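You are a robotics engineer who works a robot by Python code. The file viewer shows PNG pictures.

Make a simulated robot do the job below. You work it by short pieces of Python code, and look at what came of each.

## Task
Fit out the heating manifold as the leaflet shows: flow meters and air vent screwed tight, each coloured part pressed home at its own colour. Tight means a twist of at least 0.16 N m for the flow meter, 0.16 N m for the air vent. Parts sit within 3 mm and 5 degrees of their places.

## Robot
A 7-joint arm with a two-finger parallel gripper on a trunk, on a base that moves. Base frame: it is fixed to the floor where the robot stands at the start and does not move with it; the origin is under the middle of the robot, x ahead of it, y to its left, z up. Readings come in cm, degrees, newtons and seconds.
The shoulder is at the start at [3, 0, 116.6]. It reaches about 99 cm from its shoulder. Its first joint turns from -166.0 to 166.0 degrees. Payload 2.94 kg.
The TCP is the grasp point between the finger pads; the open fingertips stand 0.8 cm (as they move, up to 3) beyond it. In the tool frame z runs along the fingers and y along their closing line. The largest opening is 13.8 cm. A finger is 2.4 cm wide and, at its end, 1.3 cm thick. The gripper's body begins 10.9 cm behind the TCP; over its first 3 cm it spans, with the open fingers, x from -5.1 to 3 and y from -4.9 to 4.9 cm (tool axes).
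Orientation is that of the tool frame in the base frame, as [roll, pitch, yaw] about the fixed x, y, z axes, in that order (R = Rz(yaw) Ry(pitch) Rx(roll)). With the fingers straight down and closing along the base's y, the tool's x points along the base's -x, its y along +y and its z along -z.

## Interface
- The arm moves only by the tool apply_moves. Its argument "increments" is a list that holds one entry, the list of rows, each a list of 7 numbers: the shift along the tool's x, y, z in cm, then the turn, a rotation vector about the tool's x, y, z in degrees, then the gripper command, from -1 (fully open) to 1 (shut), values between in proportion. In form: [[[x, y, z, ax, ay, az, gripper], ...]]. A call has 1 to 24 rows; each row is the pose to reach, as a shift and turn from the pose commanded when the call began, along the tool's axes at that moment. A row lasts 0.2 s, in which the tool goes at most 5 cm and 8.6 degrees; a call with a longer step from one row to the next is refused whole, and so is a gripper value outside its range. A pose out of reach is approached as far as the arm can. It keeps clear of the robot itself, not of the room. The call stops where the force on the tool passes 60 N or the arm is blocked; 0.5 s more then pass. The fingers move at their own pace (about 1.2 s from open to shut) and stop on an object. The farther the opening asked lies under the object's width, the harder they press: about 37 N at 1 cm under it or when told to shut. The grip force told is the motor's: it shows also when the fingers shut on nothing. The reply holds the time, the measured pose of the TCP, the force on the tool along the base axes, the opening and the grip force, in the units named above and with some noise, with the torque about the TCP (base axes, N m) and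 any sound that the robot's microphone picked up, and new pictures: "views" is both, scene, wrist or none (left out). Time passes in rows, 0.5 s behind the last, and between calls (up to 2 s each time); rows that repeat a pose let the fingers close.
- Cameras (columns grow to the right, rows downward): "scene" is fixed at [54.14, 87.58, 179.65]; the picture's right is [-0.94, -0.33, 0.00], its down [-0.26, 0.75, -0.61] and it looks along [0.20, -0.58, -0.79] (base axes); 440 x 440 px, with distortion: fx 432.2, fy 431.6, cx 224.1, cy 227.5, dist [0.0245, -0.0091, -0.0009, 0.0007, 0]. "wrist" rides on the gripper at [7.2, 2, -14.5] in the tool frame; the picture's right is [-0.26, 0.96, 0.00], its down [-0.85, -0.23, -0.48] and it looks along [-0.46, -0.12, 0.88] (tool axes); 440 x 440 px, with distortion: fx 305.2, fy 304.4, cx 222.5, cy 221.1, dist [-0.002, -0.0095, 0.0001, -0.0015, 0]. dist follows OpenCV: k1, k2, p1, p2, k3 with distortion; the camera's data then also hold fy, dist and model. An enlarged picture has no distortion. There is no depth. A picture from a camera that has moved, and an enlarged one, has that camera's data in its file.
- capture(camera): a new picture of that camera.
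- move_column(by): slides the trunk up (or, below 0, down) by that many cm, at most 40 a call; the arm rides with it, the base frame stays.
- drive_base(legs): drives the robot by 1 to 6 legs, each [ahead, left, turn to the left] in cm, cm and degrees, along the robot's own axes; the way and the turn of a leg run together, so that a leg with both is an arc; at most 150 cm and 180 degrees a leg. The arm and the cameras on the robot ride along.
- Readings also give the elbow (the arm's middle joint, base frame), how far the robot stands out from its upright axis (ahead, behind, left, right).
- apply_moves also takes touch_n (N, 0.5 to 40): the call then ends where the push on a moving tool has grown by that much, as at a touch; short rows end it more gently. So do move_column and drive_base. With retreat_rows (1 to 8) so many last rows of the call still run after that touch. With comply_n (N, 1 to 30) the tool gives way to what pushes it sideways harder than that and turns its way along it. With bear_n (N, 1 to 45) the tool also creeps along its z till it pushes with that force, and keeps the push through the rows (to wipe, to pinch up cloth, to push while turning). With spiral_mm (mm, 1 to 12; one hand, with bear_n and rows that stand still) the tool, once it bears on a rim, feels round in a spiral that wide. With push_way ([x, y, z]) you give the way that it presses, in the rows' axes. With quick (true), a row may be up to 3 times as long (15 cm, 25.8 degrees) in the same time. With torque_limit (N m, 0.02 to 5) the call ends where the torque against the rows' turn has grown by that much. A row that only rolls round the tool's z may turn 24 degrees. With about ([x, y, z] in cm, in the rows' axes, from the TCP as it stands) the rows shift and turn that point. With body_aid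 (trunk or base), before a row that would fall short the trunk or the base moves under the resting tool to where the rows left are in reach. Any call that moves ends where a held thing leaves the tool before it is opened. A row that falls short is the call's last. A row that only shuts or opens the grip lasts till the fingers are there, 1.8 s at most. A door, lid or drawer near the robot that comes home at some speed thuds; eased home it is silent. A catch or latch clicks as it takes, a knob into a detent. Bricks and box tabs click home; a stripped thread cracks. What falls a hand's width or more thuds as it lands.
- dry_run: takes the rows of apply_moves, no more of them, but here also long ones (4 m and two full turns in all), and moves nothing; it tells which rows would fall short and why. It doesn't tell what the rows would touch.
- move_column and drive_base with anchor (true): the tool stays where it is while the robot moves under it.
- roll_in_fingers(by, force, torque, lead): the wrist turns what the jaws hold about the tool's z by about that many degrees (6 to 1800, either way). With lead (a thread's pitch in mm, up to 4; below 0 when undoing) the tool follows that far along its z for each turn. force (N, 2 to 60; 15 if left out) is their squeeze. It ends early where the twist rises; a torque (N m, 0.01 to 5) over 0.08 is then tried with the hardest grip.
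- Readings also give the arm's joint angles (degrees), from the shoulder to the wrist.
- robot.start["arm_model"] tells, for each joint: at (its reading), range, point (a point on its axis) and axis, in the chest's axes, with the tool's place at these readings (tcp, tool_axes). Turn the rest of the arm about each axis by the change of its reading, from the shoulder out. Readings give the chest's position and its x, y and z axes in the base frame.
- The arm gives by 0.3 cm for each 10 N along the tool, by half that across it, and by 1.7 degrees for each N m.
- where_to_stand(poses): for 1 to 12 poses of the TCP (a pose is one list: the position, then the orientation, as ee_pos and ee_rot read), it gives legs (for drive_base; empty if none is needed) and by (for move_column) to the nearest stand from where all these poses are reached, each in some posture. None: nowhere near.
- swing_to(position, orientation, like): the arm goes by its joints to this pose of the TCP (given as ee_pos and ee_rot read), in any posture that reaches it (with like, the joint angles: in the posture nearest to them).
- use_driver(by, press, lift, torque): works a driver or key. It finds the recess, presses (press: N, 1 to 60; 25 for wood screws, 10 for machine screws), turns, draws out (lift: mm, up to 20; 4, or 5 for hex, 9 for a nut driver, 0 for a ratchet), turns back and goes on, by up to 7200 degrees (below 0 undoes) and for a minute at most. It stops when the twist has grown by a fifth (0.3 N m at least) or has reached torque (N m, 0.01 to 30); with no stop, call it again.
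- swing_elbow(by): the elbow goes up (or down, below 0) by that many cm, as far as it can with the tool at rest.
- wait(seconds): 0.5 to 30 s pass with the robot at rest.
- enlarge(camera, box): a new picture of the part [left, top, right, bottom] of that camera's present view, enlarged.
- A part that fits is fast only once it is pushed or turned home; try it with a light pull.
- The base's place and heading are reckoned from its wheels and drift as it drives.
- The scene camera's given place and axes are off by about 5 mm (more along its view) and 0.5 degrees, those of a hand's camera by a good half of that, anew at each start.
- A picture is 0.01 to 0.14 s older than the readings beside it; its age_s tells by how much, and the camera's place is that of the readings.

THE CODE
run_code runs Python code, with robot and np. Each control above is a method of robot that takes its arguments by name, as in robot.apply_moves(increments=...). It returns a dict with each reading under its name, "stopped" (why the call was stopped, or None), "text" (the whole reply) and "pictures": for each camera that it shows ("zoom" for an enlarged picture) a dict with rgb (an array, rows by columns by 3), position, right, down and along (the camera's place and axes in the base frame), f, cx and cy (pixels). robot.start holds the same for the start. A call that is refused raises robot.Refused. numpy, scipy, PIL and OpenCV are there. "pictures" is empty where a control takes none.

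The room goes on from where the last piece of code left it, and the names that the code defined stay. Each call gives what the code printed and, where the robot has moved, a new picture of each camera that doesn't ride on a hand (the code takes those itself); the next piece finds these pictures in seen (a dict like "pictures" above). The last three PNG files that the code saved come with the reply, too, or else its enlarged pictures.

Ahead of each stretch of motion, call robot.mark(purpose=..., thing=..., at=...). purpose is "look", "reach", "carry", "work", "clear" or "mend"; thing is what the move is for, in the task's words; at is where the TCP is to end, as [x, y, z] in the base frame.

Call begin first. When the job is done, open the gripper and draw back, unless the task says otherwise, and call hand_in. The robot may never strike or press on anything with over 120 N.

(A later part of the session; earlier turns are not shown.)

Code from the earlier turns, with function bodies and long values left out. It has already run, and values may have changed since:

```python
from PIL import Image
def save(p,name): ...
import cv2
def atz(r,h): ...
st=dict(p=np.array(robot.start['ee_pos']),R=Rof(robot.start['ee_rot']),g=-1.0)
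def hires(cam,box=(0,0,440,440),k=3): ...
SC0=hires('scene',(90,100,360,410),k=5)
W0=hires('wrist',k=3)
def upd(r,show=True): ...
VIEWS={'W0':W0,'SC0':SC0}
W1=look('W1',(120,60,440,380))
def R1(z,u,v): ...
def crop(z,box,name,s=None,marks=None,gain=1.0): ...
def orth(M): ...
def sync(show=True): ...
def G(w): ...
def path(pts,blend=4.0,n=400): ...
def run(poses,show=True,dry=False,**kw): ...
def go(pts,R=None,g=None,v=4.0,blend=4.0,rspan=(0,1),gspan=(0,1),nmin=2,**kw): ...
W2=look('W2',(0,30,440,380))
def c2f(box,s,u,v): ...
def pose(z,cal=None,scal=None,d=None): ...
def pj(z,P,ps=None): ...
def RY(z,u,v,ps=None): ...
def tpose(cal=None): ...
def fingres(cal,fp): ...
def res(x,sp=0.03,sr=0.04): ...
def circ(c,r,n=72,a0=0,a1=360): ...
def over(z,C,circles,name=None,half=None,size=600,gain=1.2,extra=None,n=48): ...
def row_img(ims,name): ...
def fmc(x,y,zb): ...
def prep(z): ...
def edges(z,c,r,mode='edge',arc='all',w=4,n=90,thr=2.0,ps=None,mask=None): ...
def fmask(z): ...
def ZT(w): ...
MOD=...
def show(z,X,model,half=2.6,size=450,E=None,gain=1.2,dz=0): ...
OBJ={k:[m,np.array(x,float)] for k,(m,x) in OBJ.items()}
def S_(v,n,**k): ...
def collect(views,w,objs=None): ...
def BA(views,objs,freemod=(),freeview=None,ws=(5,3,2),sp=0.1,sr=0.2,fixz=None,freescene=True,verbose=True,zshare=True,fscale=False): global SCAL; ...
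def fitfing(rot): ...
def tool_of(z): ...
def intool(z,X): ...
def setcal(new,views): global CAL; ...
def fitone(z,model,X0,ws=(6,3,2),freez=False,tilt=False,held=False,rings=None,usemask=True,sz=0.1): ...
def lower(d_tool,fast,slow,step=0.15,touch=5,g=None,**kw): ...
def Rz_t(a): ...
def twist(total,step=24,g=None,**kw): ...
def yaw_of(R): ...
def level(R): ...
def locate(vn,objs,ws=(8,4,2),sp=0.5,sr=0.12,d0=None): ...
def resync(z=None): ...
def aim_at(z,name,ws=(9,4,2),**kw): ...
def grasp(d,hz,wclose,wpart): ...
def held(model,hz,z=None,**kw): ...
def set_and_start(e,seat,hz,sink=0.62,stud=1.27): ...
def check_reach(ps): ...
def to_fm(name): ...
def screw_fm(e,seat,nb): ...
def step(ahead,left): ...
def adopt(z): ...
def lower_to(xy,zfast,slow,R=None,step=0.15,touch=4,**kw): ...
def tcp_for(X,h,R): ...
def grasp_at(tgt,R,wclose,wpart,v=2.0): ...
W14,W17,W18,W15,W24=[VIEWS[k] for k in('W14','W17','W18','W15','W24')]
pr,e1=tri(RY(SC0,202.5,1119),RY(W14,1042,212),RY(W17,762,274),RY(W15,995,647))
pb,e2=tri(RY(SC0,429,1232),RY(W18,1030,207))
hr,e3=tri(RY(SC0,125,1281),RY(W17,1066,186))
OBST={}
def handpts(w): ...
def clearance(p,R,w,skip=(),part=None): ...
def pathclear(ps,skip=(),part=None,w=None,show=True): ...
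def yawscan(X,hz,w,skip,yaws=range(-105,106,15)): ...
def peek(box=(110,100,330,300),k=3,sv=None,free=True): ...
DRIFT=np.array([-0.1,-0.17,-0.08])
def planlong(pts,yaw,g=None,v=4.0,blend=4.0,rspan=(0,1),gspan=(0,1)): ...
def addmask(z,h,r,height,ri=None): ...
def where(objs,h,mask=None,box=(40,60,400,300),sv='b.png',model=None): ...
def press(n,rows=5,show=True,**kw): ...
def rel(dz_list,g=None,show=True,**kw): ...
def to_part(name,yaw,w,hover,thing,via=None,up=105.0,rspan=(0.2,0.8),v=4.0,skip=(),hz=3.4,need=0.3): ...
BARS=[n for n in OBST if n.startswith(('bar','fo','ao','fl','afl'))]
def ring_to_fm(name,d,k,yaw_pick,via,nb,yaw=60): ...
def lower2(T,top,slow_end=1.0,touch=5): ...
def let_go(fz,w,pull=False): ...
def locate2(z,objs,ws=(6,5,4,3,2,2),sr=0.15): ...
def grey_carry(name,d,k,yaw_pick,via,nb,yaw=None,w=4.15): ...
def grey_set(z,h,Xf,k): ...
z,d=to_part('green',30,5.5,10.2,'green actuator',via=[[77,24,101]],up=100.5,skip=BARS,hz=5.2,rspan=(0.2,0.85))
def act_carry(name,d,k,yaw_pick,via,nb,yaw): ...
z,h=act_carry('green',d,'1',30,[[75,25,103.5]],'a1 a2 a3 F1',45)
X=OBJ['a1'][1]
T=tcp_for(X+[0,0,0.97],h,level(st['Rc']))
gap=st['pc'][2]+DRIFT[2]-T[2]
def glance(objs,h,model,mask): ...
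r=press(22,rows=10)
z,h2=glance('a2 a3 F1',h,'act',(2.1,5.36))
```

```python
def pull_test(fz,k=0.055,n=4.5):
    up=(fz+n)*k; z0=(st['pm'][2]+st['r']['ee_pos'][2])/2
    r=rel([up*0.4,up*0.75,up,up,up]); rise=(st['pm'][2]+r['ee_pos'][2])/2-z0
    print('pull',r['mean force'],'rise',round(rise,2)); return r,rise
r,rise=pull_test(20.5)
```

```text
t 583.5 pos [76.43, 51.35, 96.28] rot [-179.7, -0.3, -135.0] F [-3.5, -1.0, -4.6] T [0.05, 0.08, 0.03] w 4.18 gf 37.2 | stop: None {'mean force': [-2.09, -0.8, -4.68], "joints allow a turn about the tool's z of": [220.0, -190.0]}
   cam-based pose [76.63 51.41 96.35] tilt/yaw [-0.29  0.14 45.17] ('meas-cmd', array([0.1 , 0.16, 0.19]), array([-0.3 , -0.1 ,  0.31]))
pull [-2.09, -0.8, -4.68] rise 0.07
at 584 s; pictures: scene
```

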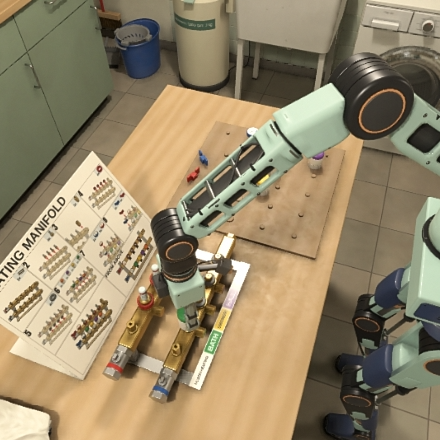

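```python
def release(w,thing):
    p=st['pc']; robot.mark(purpose='clear',thing=thing,at=[p[0],p[1],p[2]+6])
    r=upd(robot.apply_moves(increments=[[[0,0,0,0,0,0,G(w)]]])); st['g']=G(w); sync()
    st['pc'][2]=(st['pm'][2]+r['ee_pos'][2])/2+DRIFT[2]; return r
release(5.4,'green actuator')
def placed_act(k):
    X=OBJ['a'+k][1]; OBST['A'+k]=(X[0],X[1],2.1,90,96.45); OBJ['A'+k]=['act',X+[0,0,1.1]]
placed_act('1')
z,d=to_part('yellow',50,5.5,10.2,'yellow actuator',via=[[75,38,102]],up=102,skip=BARS,hz=5.2)
assert np.linalg.norm(d[:2])<0.35
z,h=act_carry('yellow',d,'2',50,[[74,25,103.5]],'a2 a3 a4 F2',55)
```

```text
t 584.5 pos [76.45, 51.37, 96.39] rot [-179.8, -0.2, -135.0] F [0.1, -0.1, 0.2] T [-0.01, 0.0, -0.01] w 5.37 gf 0.0 | stop: None {'mean force': [-0.71, -0.21, -0.58], "joints allow a turn about the tool's z of": [220.0, -190.0]}
   cam-based pose [76.67 51.42 96.39] tilt/yaw [-0.23  0.12 45.18] ('meas-cmd', array([0.14, 0.17, 0.23]), array([-0.25, -0.08,  0.31]))
rows 19 least clearance 0.59 to A1 at row 2
t 588.8 pos [74.19, 2.88, 95.89] rot [-179.8, -0.2, -130.0] F [0.0, -0.5, -0.6] T [0.01, 0.01, 0.03] w 5.49 gf 0.0 | stop: None {"joints allow a turn about the tool's z of": [290.0, -140.0]}
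   cam-based pose [74.27  2.89 95.8 ] tilt/yaw [-0.26  0.16 50.13] ('meas-cmd', array([0.35, 0.25, 0.51]), array([-0.29, -0.1 ,  0.13]))
W56 (599, 658, 3) cam in tool [  7.16   1.91 -14.4 ] rot [-28.44  -0.05 105.12] spread [0. 0. 0.]
yellow seen at [73.77  2.63 85.09] map [73.92  2.64 85.09] {'n': 59, 'med': 0.92, 'tilt': array([-0.,  0.])} from tool [ -0.15  -0.01 -10.2 ]
room (1.8800801900528907, 'peg79_0')
t 590.8 pos [74.01, 2.87, 90.63] rot [-179.8, -0.2, -130.0] F [0.2, -0.6, 0.8] T [0.0, -0.01, 0.0] w 4.16 gf 36.8 | stop: None {'mean force': [-0.21, -0.08, -0.04], "joints allow a turn about the tool's z of": [290.0, -140.0]}
   cam-based pose [74.05  2.85 90.73] tilt/yaw [-0.28  0.18 50.1 ] ('meas-cmd', array([0.28, 0.22, 0.49]), array([-0.31, -0.1 ,  0.1 ]))
rows 17 least clearance 1.81 to A1 at row 15
t 594.6 pos [76.42, 45.61, 101.15] rot [-179.8, -0.1, -125.0] F [-0.1, 0.3, -0.7] T [0.0, -0.02, 0.03] w 4.16 gf 36.9 | stop: None {"joints allow a turn about the tool's z of": [240.0, -180.0]}
   cam-based pose [ 76.57  45.54 101.1 ] tilt/yaw [-0.31  0.08 55.15] ('meas-cmd', array([0.13, 0.31, 0.1 ]), array([-0.25, -0.21,  0.15]))
W57 (902, 1259, 3) cam in tool [  7.19   1.81 -14.44] rot [-28.43  -0.1  105.1 ] spread [0. 0. 0.]
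held [0.12 0.06 5.09] {'n': 89, 'med': 0.62, 'tilt': array([-0., -0.])}
  located 297 of 382 d [-0.07 -0.19  0.05  0.13  0.01 -0.18] tool [ 76.5   45.35 101.15] vs cmd [0.07 0.12 0.15] yaw 54.98
at 595 s; pictures: scene, b.png, a.png
```

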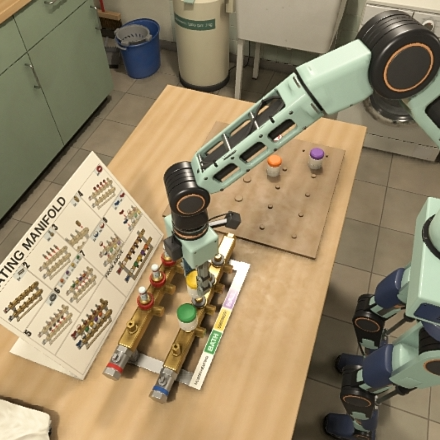

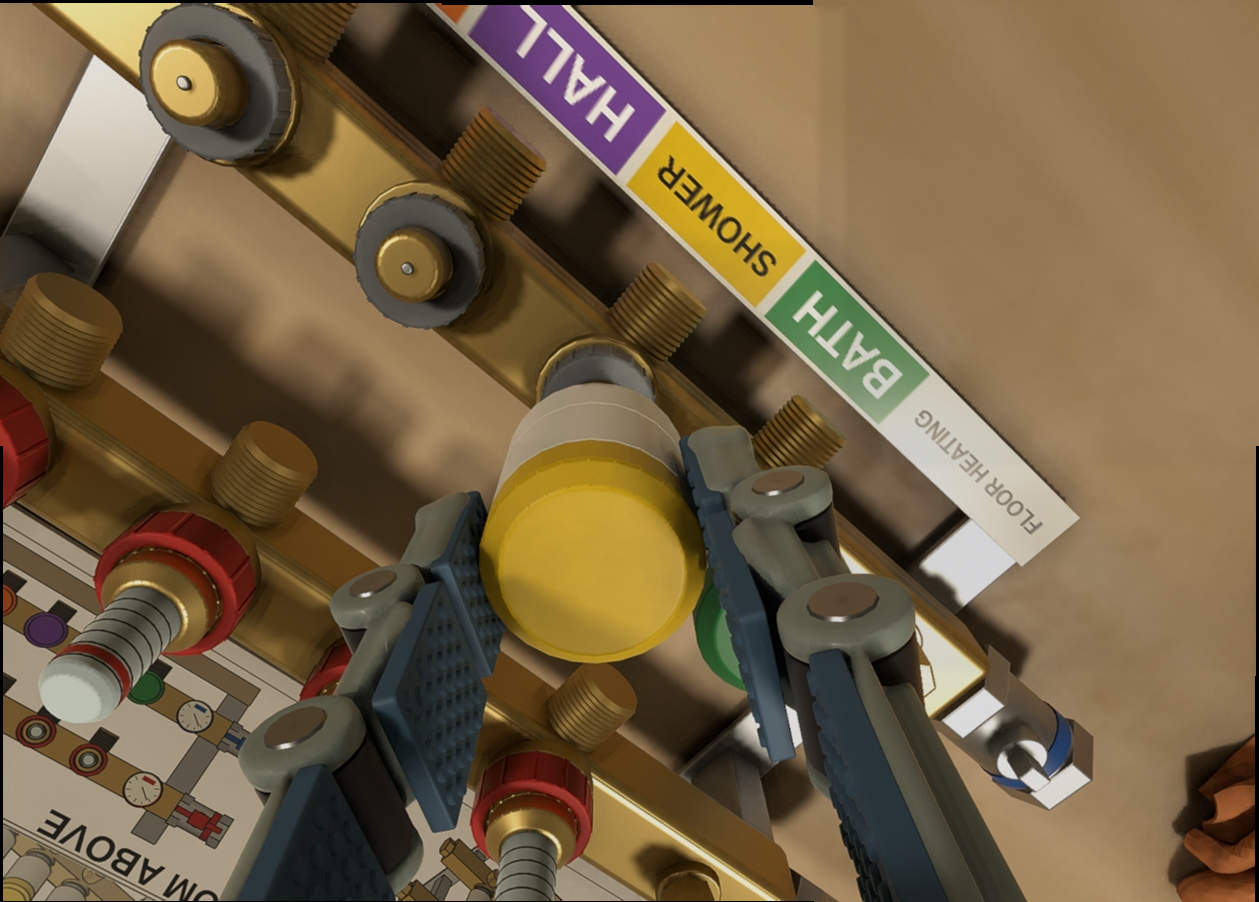

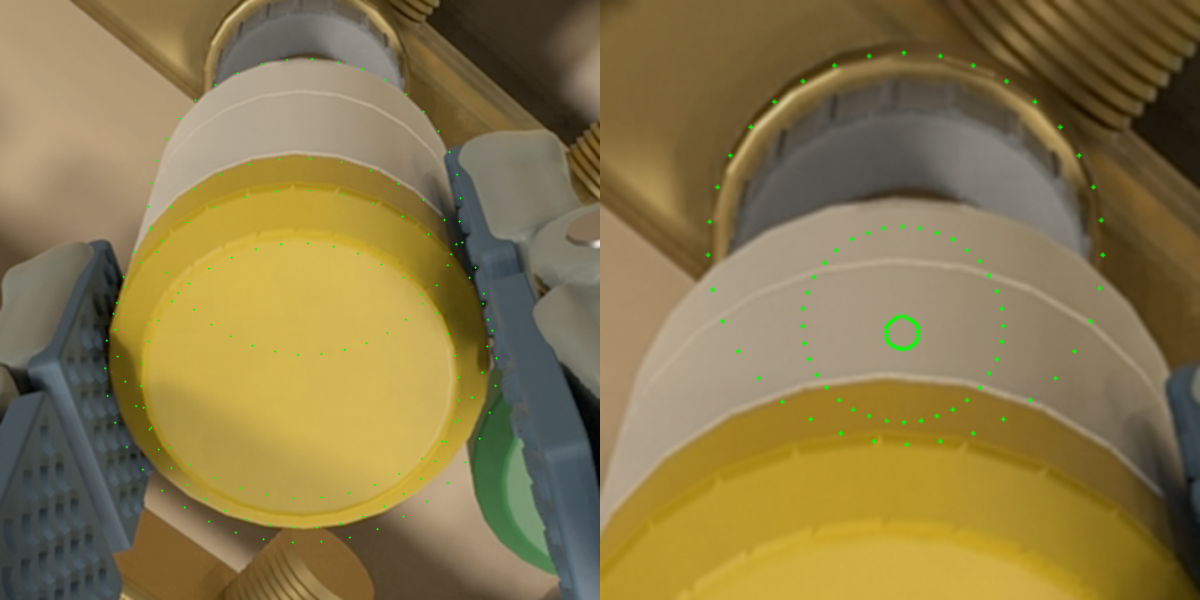

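```python
z.pop('mask'); h,a=held('act',5.6,z,freez=True,sz=0.15); addmask(z,h,2.1,5.36); locate2(z,'a2 a3 a4 F2'); row_img([a],'a.png')
```

```text
held [-0.01  0.01  5.64] {'n': 157, 'med': 0.48, 'tilt': array([0., 0.])}
  located 297 of 382 d [-0.07 -0.19  0.05  0.13  0.01 -0.18] tool [ 76.5   45.35 101.15] vs cmd [0.07 0.12 0.15] yaw 54.98
at 595 s; pictures: a.png
```

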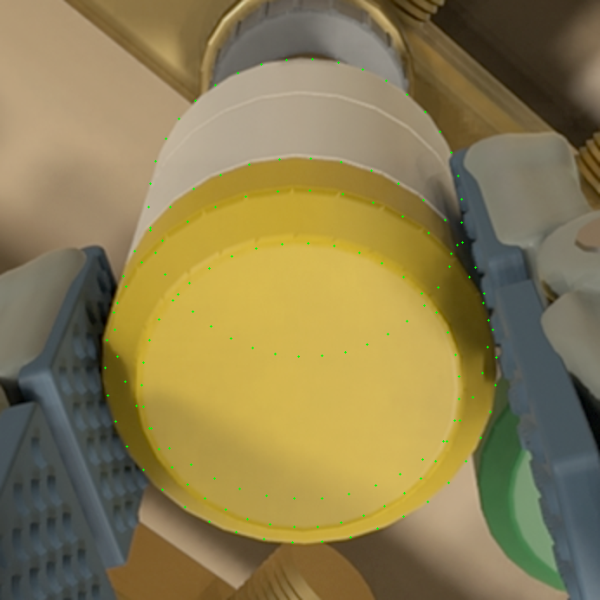

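```python
def act_fit(z,h,k,name):
    assert np.linalg.norm(tool_of(z)[0]-st['pc'])<0.6 and abs(h[0])<0.25
    adopt(z); h=h.copy(); h[1]=0; X=OBJ['a'+k][1]; T=tcp_for(X+[0,0,1.1],h,level(st['Rc']))
    print('room',clearance(T,level(st['Rc']),5.4,BARS+['as'+k,'G'+k]))
    r=lower_to(T,T[2]+1.4,1.3,step=0.13,touch=4); st['pc'][2]+=DRIFT[2]; gap=st['pc'][2]-T[2]; print('gap',gap)
    assert r['stopped'] and 0.35<gap<0.95
    robot.mark(purpose='work',thing=name+' actuator',at=list(T))
    r=press(22,rows=9); print('gap after',st['pc'][2]-T[2]); assert 'snap' in str(r.get('heard')) and abs(st['pc'][2]-T[2])<0.25
    zc=st['pc'][2]
    r,rise=pull_test(r['ft_force'][2]); assert r['mean force'][2]<-2.5 and rise<0.2
    release(5.4,name+' actuator'); st['pc'][2]=zc-r['mean force'][2]*0.055; placed_act(k)
act_fit(z,h,'2','yellow')
```

```text
room (1.5587587601772164, 'A1')
t 598.1 pos [76.5, 45.38, 97.46] rot [-180.0, -0.3, -124.9] F [0.8, 0.2, -0.6] T [0.06, -0.02, -0.03] w 4.16 gf 37.0 | stop: stopped in row 15: the force on the tool changed by as much as was asked; the commanded pose now lies on the row's line, as far along as the tool got {"joints allow a turn about the tool's z of": [240.0, -180.0], 'stopped in row 15': "the force on the tool changed by as much as was asked; the commanded pose now lies on the row's line, as far along as the tool got"}
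   cam-based pose [76.33 45.34 97.5 ] tilt/yaw [-0.05  0.35 55.19] ('meas-cmd', array([-0.1 ,  0.13,  0.71]), array([-0.31,  0.16,  0.21]))
gap 0.7149535059866139
t 600.1 pos [76.3, 45.32, 96.74] rot [-179.7, -0.1, -124.9] F [-1.7, 0.6, 21.3] T [-0.06, 0.12, -0.02] w 4.16 gf 36.7 | stop: None {'mean force': [0.09, 0.15, 14.57], "joints allow a turn about the tool's z of": [240.0, -180.0], 'heard': 'snap'}
   cam-based pose [76.4  45.32 96.67] tilt/yaw [-0.28  0.06 55.24] ('meas-cmd', array([-0.03,  0.1 , -0.73]), array([-0.21, -0.2 ,  0.27]))
gap after -0.05772249491280945
t 601.2 pos [76.31, 45.33, 96.75] rot [-179.9, -0.4, -125.0] F [2.9, 1.4, -6.8] T [0.04, -0.13, 0.0] w 4.16 gf 37.0 | stop: None {'mean force': [2.54, 1.5, -6.28], "joints allow a turn about the tool's z of": [240.0, -180.0]}
   cam-based pose [76.41 45.3  96.7 ] tilt/yaw [-0.13  0.35 55.22] ('meas-cmd', array([-0.01,  0.09,  0.07]), array([-0.36,  0.09,  0.24]))
pull [2.54, 1.5, -6.28] rise 0.02
t 602.6 pos [76.29, 45.33, 96.76] rot [-179.8, -0.3, -125.0] F [-0.4, 0.5, -0.4] T [-0.01, -0.01, 0.01] w 5.37 gf 0.1 | stop: None {'mean force': [0.28, -0.03, 0.15], "joints allow a turn about the tool's z of": [240.0, -180.0]}
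   cam-based pose [76.39 45.3  96.71] tilt/yaw [-0.19  0.32 55.21] ('meas-cmd', array([-0.03,  0.09,  0.08]), array([-0.37,  0.02,  0.24]))
at 603 s; pictures: scene
```

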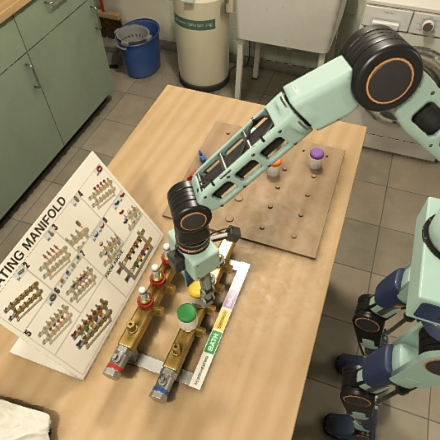

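```python
def to_part(name,yaw,w,hover,thing,via=None,up=105.0,rspan=(0.2,0.8),v=4.0,skip=(),hz=3.4,need=0.3):
    X=OBJ[name][1]; p=st['pc']
    pts=[[p[0],p[1],up]]+(via or [])+[[X[0],X[1],X[2]+hover+6],[X[0],X[1],X[2]+hover]]
    ps=planlong(pts,yaw,G(w),v=v,blend=[2.2]+[5]*len(via or [])+[4],rspan=rspan,gspan=(0.25,0.6))
    c=pathclear(ps,skip=skip); assert c>need and check_reach(ps)
    robot.mark(purpose='reach',thing=thing,at=[X[0],X[1],X[2]+hz]); r=run(ps)
    dz=(st['pm'][2]+r['ee_pos'][2])/2-0.05-st['pc'][2]; st['pc'][2]+=dz*(0.9 if abs(dz)>0.15 else 0.5)
    z=peek(sv='b.png'); d,a=aim_at(z,name,freez=True,sz=0.06); row_img([a],'a.png'); return z,d
z,d=to_part('purple',60,5.5,10.2,'purple actuator',via=[[74,32,102.5]],up=102.5,skip=BARS,hz=5.2,v=4.2)
assert np.linalg.norm(d[:2])<0.4
z,h=act_carry('purple',d,'3',60,[[72,22,103.5]],'a3 a4 F3 F4',60)
```

```text
rows 22 least clearance 0.60 to A2 at row 2
t 607.3 pos [61.96, -13.12, 95.74] rot [-179.9, -0.2, -119.6] F [-0.1, -0.5, 0.7] T [-0.02, 0.0, -0.01] w 5.46 gf 0.0 | stop: None {"joints allow a turn about the tool's z of": [320.0, -110.0]}
   cam-based pose [ 61.94 -13.2   95.76] tilt/yaw [-0.15  0.05 60.54] ('meas-cmd', array([0.14, 0.  , 0.46]), array([-0.12, -0.11,  0.54]))
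W58 (599, 658, 3) cam in tool [  7.32   1.93 -14.5 ] rot [-28.54  -0.01 105.11] spread [0. 0. 0.]
purple seen at [ 61.83 -13.16  85.08] map [ 61.8  -13.21  85.1 ] {'n': 186, 'med': 0.26, 'tilt': array([ 0., -0.])} from tool [  0.03   0.05 -10.58]
room (2.7122299757975084, 'sp1')
t 609.4 pos [61.82, -13.23, 90.29] rot [-179.8, -0.3, -119.6] F [-0.2, 0.1, -0.3] T [-0.02, -0.03, 0.01] w 4.11 gf 36.5 | stop: None {'mean force': [0.25, -0.25, -0.07], "joints allow a turn about the tool's z of": [330.0, -110.0]}
   cam-based pose [ 61.96 -13.13  90.21] tilt/yaw [-0.19  0.07 60.44] ('meas-cmd', array([ 0.13,  0.02, -0.02]), array([-0.16, -0.13,  0.44]))
rows 21 least clearance 1.80 to A2 at row 19
t 613.9 pos [76.27, 39.34, 100.85] rot [-179.9, -0.3, -119.6] F [-0.2, -0.1, -1.6] T [-0.02, -0.03, 0.04] w 4.11 gf 36.5 | stop: None {"joints allow a turn about the tool's z of": [260.0, -170.0]}
   cam-based pose [ 76.24  39.34 100.76] tilt/yaw [-0.17  0.19 60.56] ('meas-cmd', array([-0.12,  0.12, -0.24]), array([-0.25, -0.05,  0.56]))
W59 (902, 1259, 3) cam in tool [  7.24   1.99 -14.4 ] rot [-28.51  -0.04 105.09] spread [0. 0. 0.]
held [-0.06  0.01  5.15] {'n': 154, 'med': 0.48, 'tilt': array([0., 0.])}
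  located 356 of 424 d [ 0.08 -0.15 -0.04  0.17  0.17 -0.3 ] tool [ 76.32  39.19 100.73] vs cmd [-0.04 -0.03 -0.27] yaw 60.26
at 614 s; pictures: scene, b.png, a.png
```

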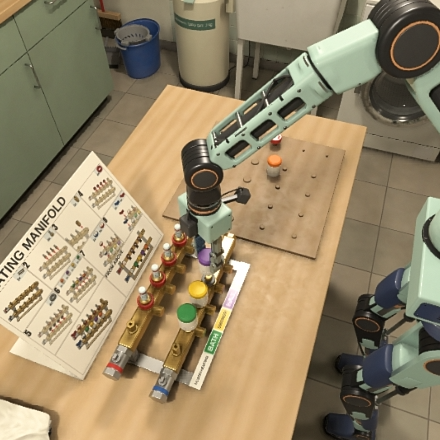

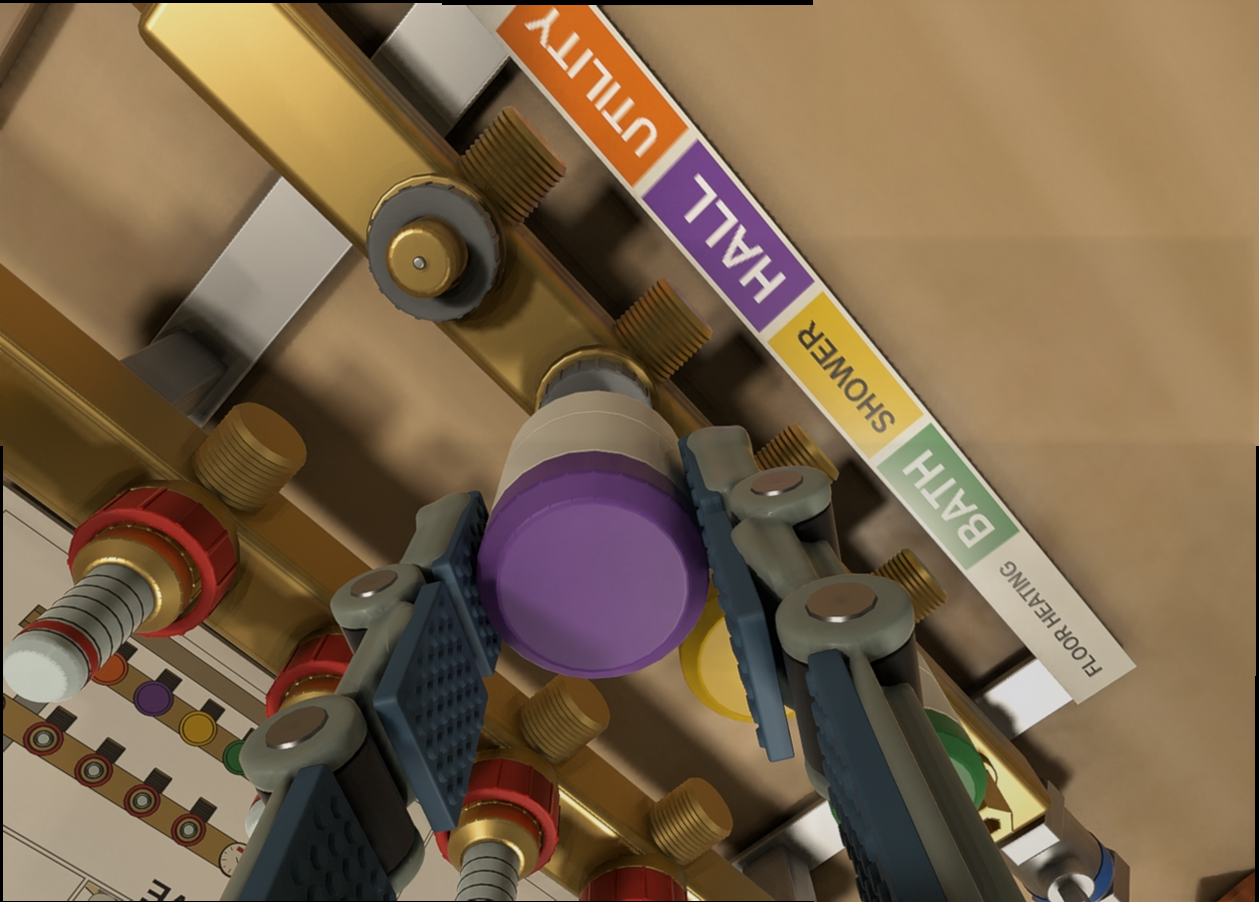

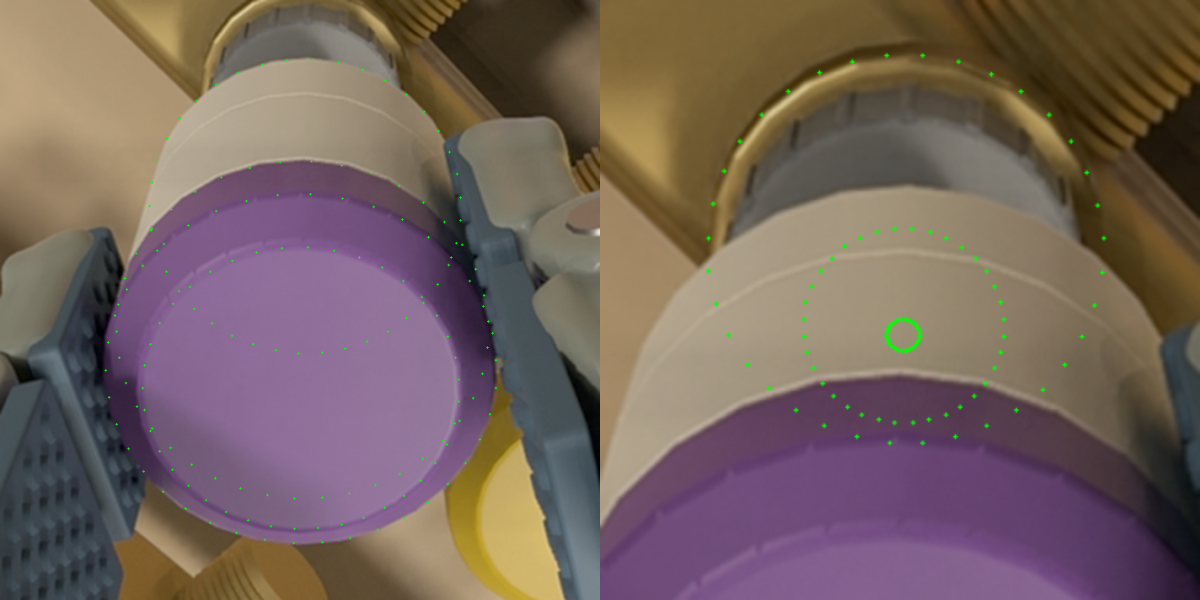

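```python
act_fit(z,h,'3','purple')
z,d=to_part('orange',55,5.5,10.2,'orange actuator',via=[[75,28,102.3]],up=102.3,skip=BARS,hz=5.2,v=4.2)
assert np.linalg.norm(d[:2])<0.4
z,h=act_carry('orange',d,'4',55,[[74.5,20,103.5]],'a4 F4 F3 V',55)
```

```text
room (1.847208385310148, 'A2')
t 617.4 pos [76.49, 39.4, 96.93] rot [-179.9, -0.3, -119.6] F [-0.2, 0.3, -2.3] T [0.0, 0.02, -0.02] w 4.11 gf 36.4 | stop: stopped in row 15: the force on the tool changed by as much as was asked; the commanded pose now lies on the row's line, as far along as the tool got {"joints allow a turn about the tool's z of": [260.0, -170.0], 'stopped in row 15': "the force on the tool changed by as much as was asked; the commanded pose now lies on the row's line, as far along as the tool got"}
   cam-based pose [76.37 39.37 97.01] tilt/yaw [-0.15  0.13 60.43] ('meas-cmd', array([0.05, 0.19, 0.72]), array([-0.18, -0.07,  0.17]))
gap 0.6961138486244636
t 619.3 pos [76.32, 39.35, 96.27] rot [-179.7, 0.0, -119.6] F [-2.8, -0.2, 21.3] T [-0.07, 0.12, -0.01] w 4.11 gf 36.4 | stop: None {'mean force': [-1.92, -0.55, 14.46], "joints allow a turn about the tool's z of": [260.0, -170.0], 'heard': 'snap'}
   cam-based pose [76.39 39.28 96.2 ] tilt/yaw [-0.26 -0.02 60.48] ('meas-cmd', array([ 0.07,  0.1 , -0.69]), array([-0.11, -0.24,  0.22]))
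gap after -0.03760622585478757
t 620.4 pos [76.32, 39.35, 96.28] rot [-179.8, -0.1, -119.6] F [3.1, 0.9, -9.2] T [0.0, -0.09, 0.0] w 4.11 gf 36.8 | stop: None {'mean force': [2.34, 1.38, -9.77], "joints allow a turn about the tool's z of": [260.0, -170.0]}
   cam-based pose [76.39 39.28 96.21] tilt/yaw [-0.2   0.   60.48] ('meas-cmd', array([0.06, 0.11, 0.05]), array([-0.1 , -0.17,  0.22]))
pull [2.34, 1.38, -9.77] rise 0.01
t 621.9 pos [76.32, 39.34, 96.29] rot [-179.8, -0.1, -119.6] F [0.9, 0.5, 0.2] T [0.03, -0.01, -0.01] w 5.41 gf 0.1 | stop: None {'mean force': [0.11, -0.18, -0.12], "joints allow a turn about the tool's z of": [260.0, -170.0]}
   cam-based pose [76.39 39.28 96.23] tilt/yaw [-0.19  0.01 60.48] ('meas-cmd', array([0.07, 0.11, 0.07]), array([-0.1 , -0.16,  0.22]))
rows 17 least clearance 0.60 to A3 at row 0
t 625.6 pos [72.84, -5.8, 95.4] rot [179.9, 0.0, -124.8] F [0.4, -0.9, -0.4] T [-0.04, 0.01, -0.02] w 5.41 gf 0.0 | stop: None {"joints allow a turn about the tool's z of": [300.0, -130.0]}
   cam-based pose [72.92 -5.9  95.56] tilt/yaw [-0.05 -0.07 55.26] ('meas-cmd', array([-0.05,  0.06,  0.27]), array([ 0.03, -0.08,  0.26]))
W60 (599, 658, 3) cam in tool [  7.26   1.86 -14.65] rot [-28.48  -0.12 105.19] spread [0. 0. 0.]
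orange seen at [73.19 -5.91 85.02] map [72.97 -5.97 85.09] {'n': 186, 'med': 0.48, 'tilt': array([ 0., -0.])} from tool [  0.22   0.06 -10.33]
room (2.16691809332638, 'peg79_-8')
t 627.7 pos [73.13, -5.79, 90.28] rot [180.0, -0.1, -125.3] F [0.2, -1.0, -1.0] T [-0.01, -0.02, -0.02] w 4.17 gf 36.5 | stop: None {'mean force': [-0.31, -0.17, 0.19], "joints allow a turn about the tool's z of": [300.0, -130.0]}
   cam-based pose [73.27 -5.85 90.26] tilt/yaw [-0.06 -0.01 54.76] ('meas-cmd', array([0.08, 0.06, 0.09]), array([-0.03, -0.05, -0.24]))
rows 16 least clearance 1.14 to peg69_-8 at row 0
t 631.4 pos [76.31, 33.33, 100.87] rot [180.0, 0.0, -125.4] F [0.8, 0.9, -1.5] T [0.02, -0.05, 0.01] w 4.17 gf 36.9 | stop: None {"joints allow a turn about the tool's z of": [260.0, -180.0]}
   cam-based pose [ 76.24  33.47 100.89] tilt/yaw [-0.03 -0.02 54.88] ('meas-cmd', array([-0.04,  0.23, -0.11]), array([-0.  , -0.03, -0.12]))
W61 (902, 1259, 3) cam in tool [  7.14   2.07 -14.52] rot [-28.4   -0.02 104.97] spread [0. 0. 0.]
held [0.07 0.02 5.1 ] {'n': 150, 'med': 0.28, 'tilt': array([-0.,  0.])}
  located 232 of 309 d [ 0.06 -0.23  0.07 -0.16  0.31 -0.21] tool [ 76.3   33.24 100.97] vs cmd [ 0.02  0.01 -0.03] yaw 54.67
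at 631 s; pictures: scene, b.png, a.png
```

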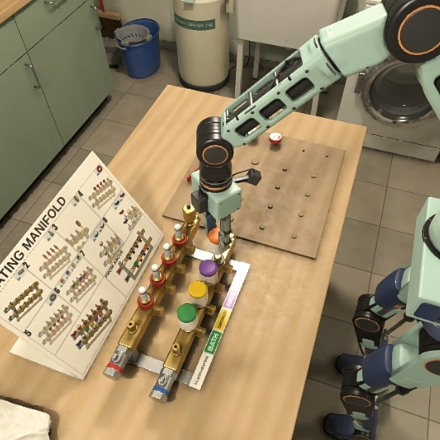

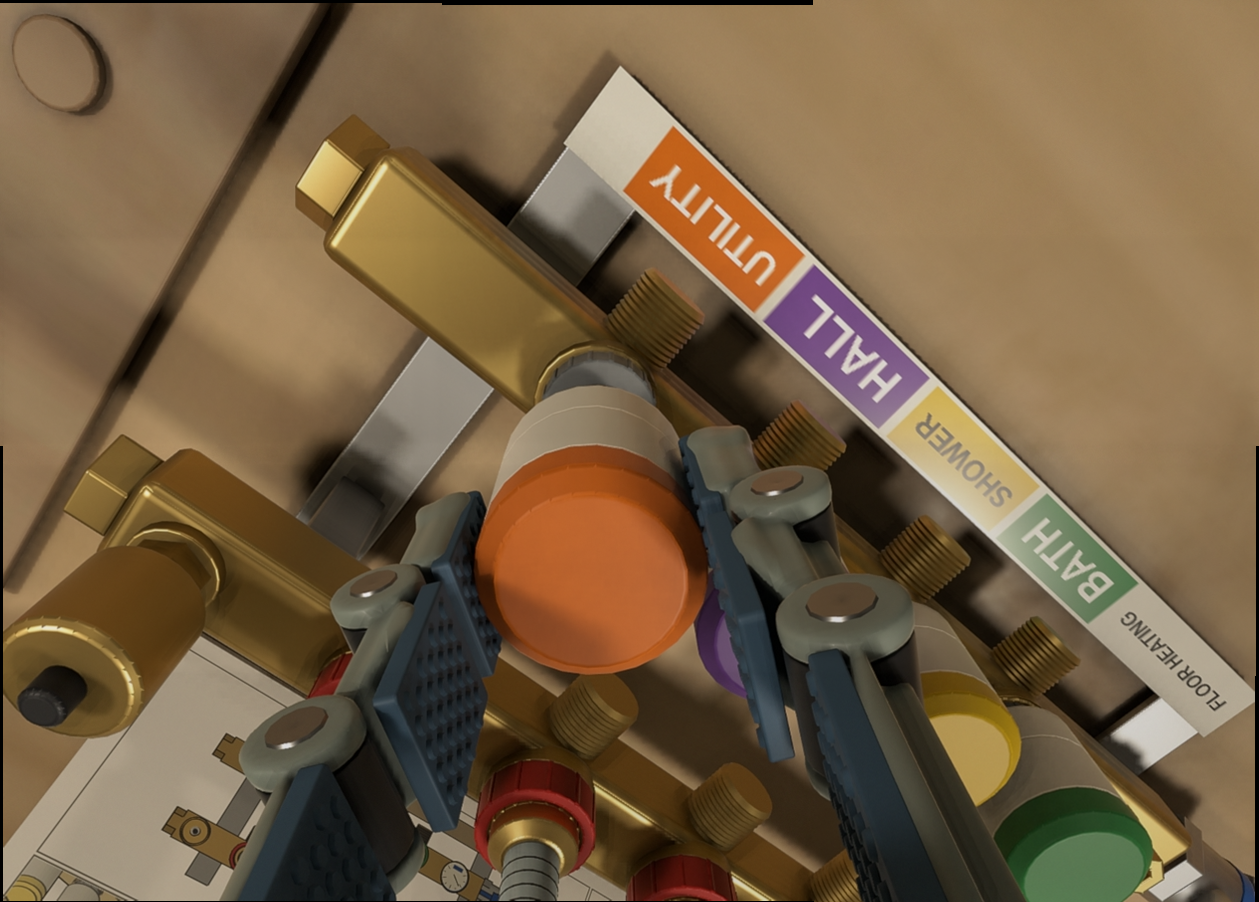

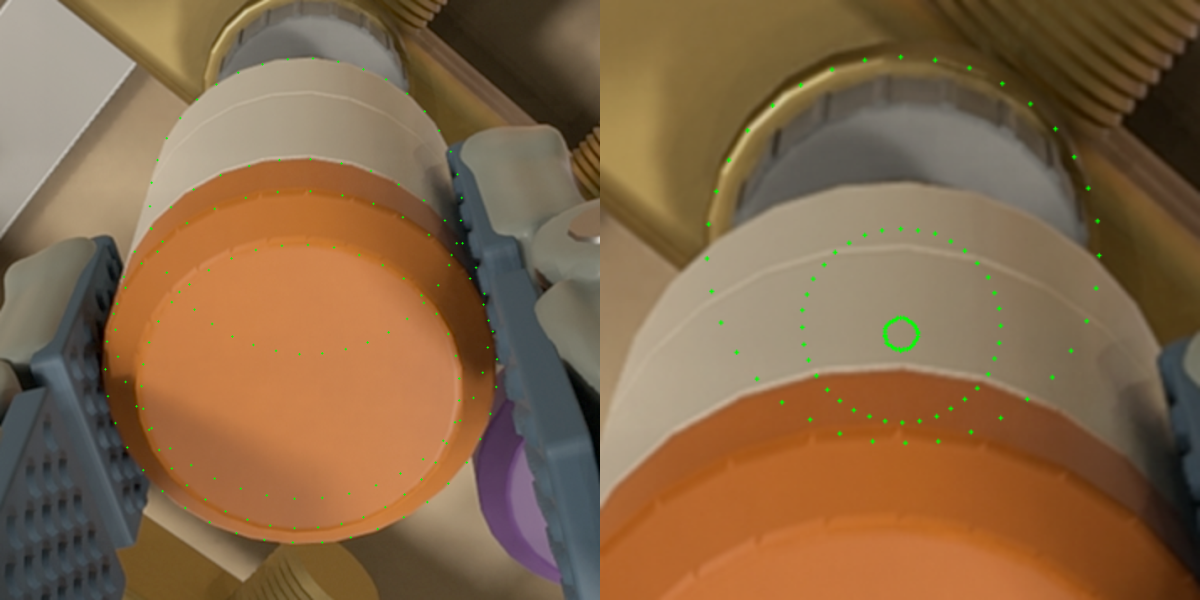

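```python
pull_test.__defaults__=(0.045,4.5)
act_fit(z,h,'4','orange')
z=peek((20,20,440,320),sv='b.png',free=False)
Z=hires('scene',(130,215,260,345),k=4); save(Z,'a.png')
```

```text
room (1.4048303552781225, 'A3')
t 634.8 pos [76.24, 33.47, 96.96] rot [-179.7, 0.3, -125.2] F [0.0, 0.5, -2.0] T [0.0, -0.02, 0.04] w 4.17 gf 36.7 | stop: stopped in row 15: the force on the tool changed by as much as was asked; the commanded pose now lies on the row's line, as far along as the tool got {"joints allow a turn about the tool's z of": [260.0, -180.0], 'stopped in row 15': "the force on the tool changed by as much as was asked; the commanded pose now lies on the row's line, as far along as the tool got"}
   cam-based pose [76.22 33.45 96.82] tilt/yaw [-0.24 -0.39 54.76] ('meas-cmd', array([-0.1 ,  0.16,  0.58]), array([ 0.18, -0.42,  0.09]))
gap 0.6677052895872606
t 636.7 pos [76.3, 33.41, 96.26] rot [-179.7, 0.3, -125.2] F [-3.3, -1.0, 20.9] T [-0.06, 0.22, -0.01] w 4.17 gf 37.5 | stop: None {'mean force': [-2.29, -0.42, 14.48], "joints allow a turn about the tool's z of": [260.0, -180.0], 'heard': 'snap'}
   cam-based pose [76.31 33.39 96.22] tilt/yaw [-0.31 -0.33 54.88] ('meas-cmd', array([-0.02,  0.1 , -0.59]), array([ 0.09, -0.45,  0.21]))
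gap after 0.020110900402627863
t 637.8 pos [76.3, 33.4, 96.27] rot [-179.8, 0.4, -125.1] F [2.5, 1.2, -4.9] T [0.0, -0.03, 0.0] w 4.17 gf 37.1 | stop: None {'mean force': [1.85, 0.91, -5.24], "joints allow a turn about the tool's z of": [260.0, -180.0]}
   cam-based pose [76.31 33.38 96.23] tilt/yaw [-0.3  -0.4  54.89] ('meas-cmd', array([-0.02,  0.08,  0.07]), array([ 0.16, -0.48,  0.22]))
pull [1.85, 0.91, -5.24] rise 0.01
t 639.6 pos [76.33, 33.41, 96.29] rot [-179.7, 0.3, -125.2] F [-0.3, 0.2, 0.7] T [0.0, -0.01, -0.03] w 5.45 gf 0.0 | stop: None {'mean force': [-0.07, 0.16, -0.98], "joints allow a turn about the tool's z of": [260.0, -180.0]}
   cam-based pose [76.33 33.4  96.25] tilt/yaw [-0.28 -0.36 54.89] ('meas-cmd', array([0.01, 0.1 , 0.09]), array([ 0.13, -0.43,  0.22]))
W62 (902, 1259, 3) cam in tool [  7.23   1.93 -14.46] rot [-28.43   0.04 105.16] spread [0. 0. 0.]
at 640 s; pictures: scene, b.png, a.png
```

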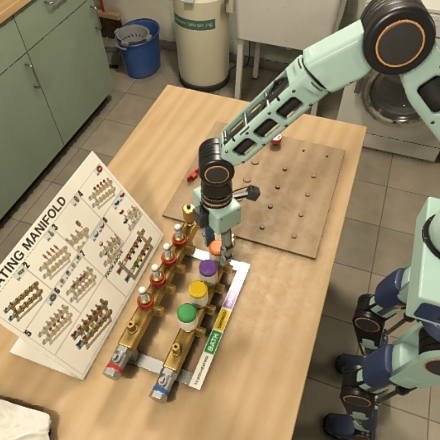

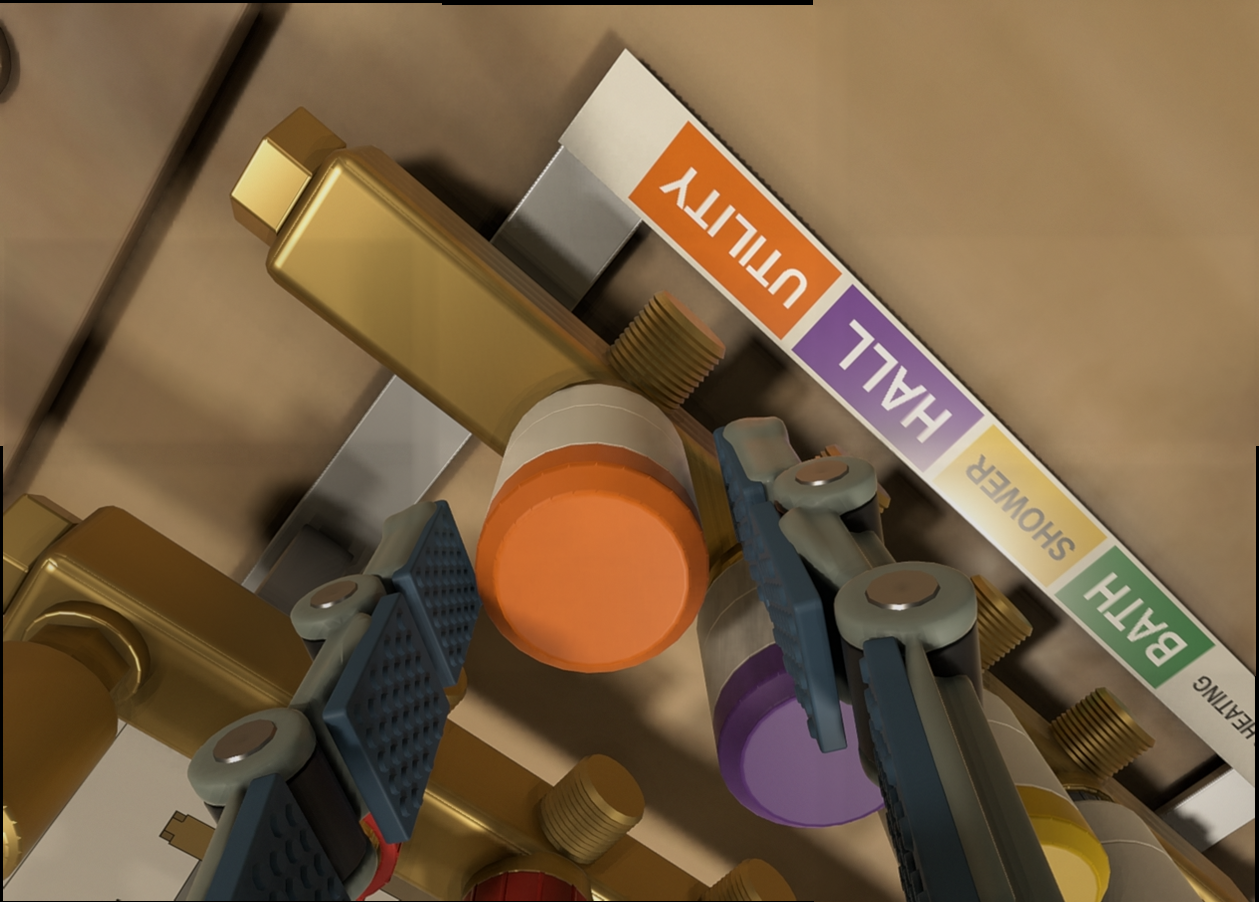

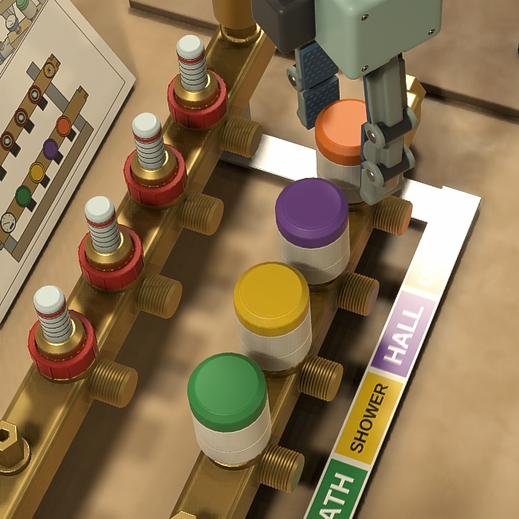

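```python
def rect(z,C,half=2.5,n=500,gain=1.2):
    """top view of the plane through C: base +x up, +y left"""
    a=(np.arange(n)+.5)/n*2*half-half; Y,Xx=np.meshgrid(-a,-a)
    P=np.stack([C[0]+Xx.ravel(),C[1]+Y.ravel(),np.full(n*n,C[2])],-1); q=pj(z,P).astype(np.float32)
    im=cv2.remap(z['rgb'],q[:,0].reshape(n,n),q[:,1].reshape(n,n),cv2.INTER_CUBIC)
    im=(255*(im/255.)**(1/gain)).astype(np.uint8); 
    for i in range(0,n,10): im[i,n//2]=(0,255,0); im[n//2,i]=(0,255,0)
    return im
top=lambda n,h: OBJ[n][1]+[0,0,h]
r1=np.hstack([rect(W1,top('rth',3.33)),rect(W2,top('bth',3.33)),rect(W14,pr,1.5),rect(VIEWS['W26'],pb,1.5)])
Zs=hires('scene',(238,115,311,188),k=6)
r2=np.hstack([cv2.resize(over(SC0,top('bth',1.8),[(*top('bth',h),r_) for h,r_ in((0,.75),(2.0,2.0),(3.2,2.0))],half=3.2,size=500,n=24,gain=1.6),(500,500)),over(W0,atz(R1(W0,965,945),86.5),[],half=3,size=500,extra=[[0,0,0]],gain=1.8) if False else cv2.resize(crop(W0,(915,890,1030,1005),None,4,gain=1.8),(500,500)),
   rect(W17,hr,1.5),rect(VIEWS['W26'],np.array([76.6,64.7,91.2]),1.5)])
Image.fromarray(np.vstack([r1,r2])).save('a.png')
crop(VIEWS['W38'],(150,330,520,600),'b.png',3); crop(VIEWS['W21'],(880,340,1130,540),'c.png',4)
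```

```text
at 640 s; pictures: a.png, b.png, c.png
```

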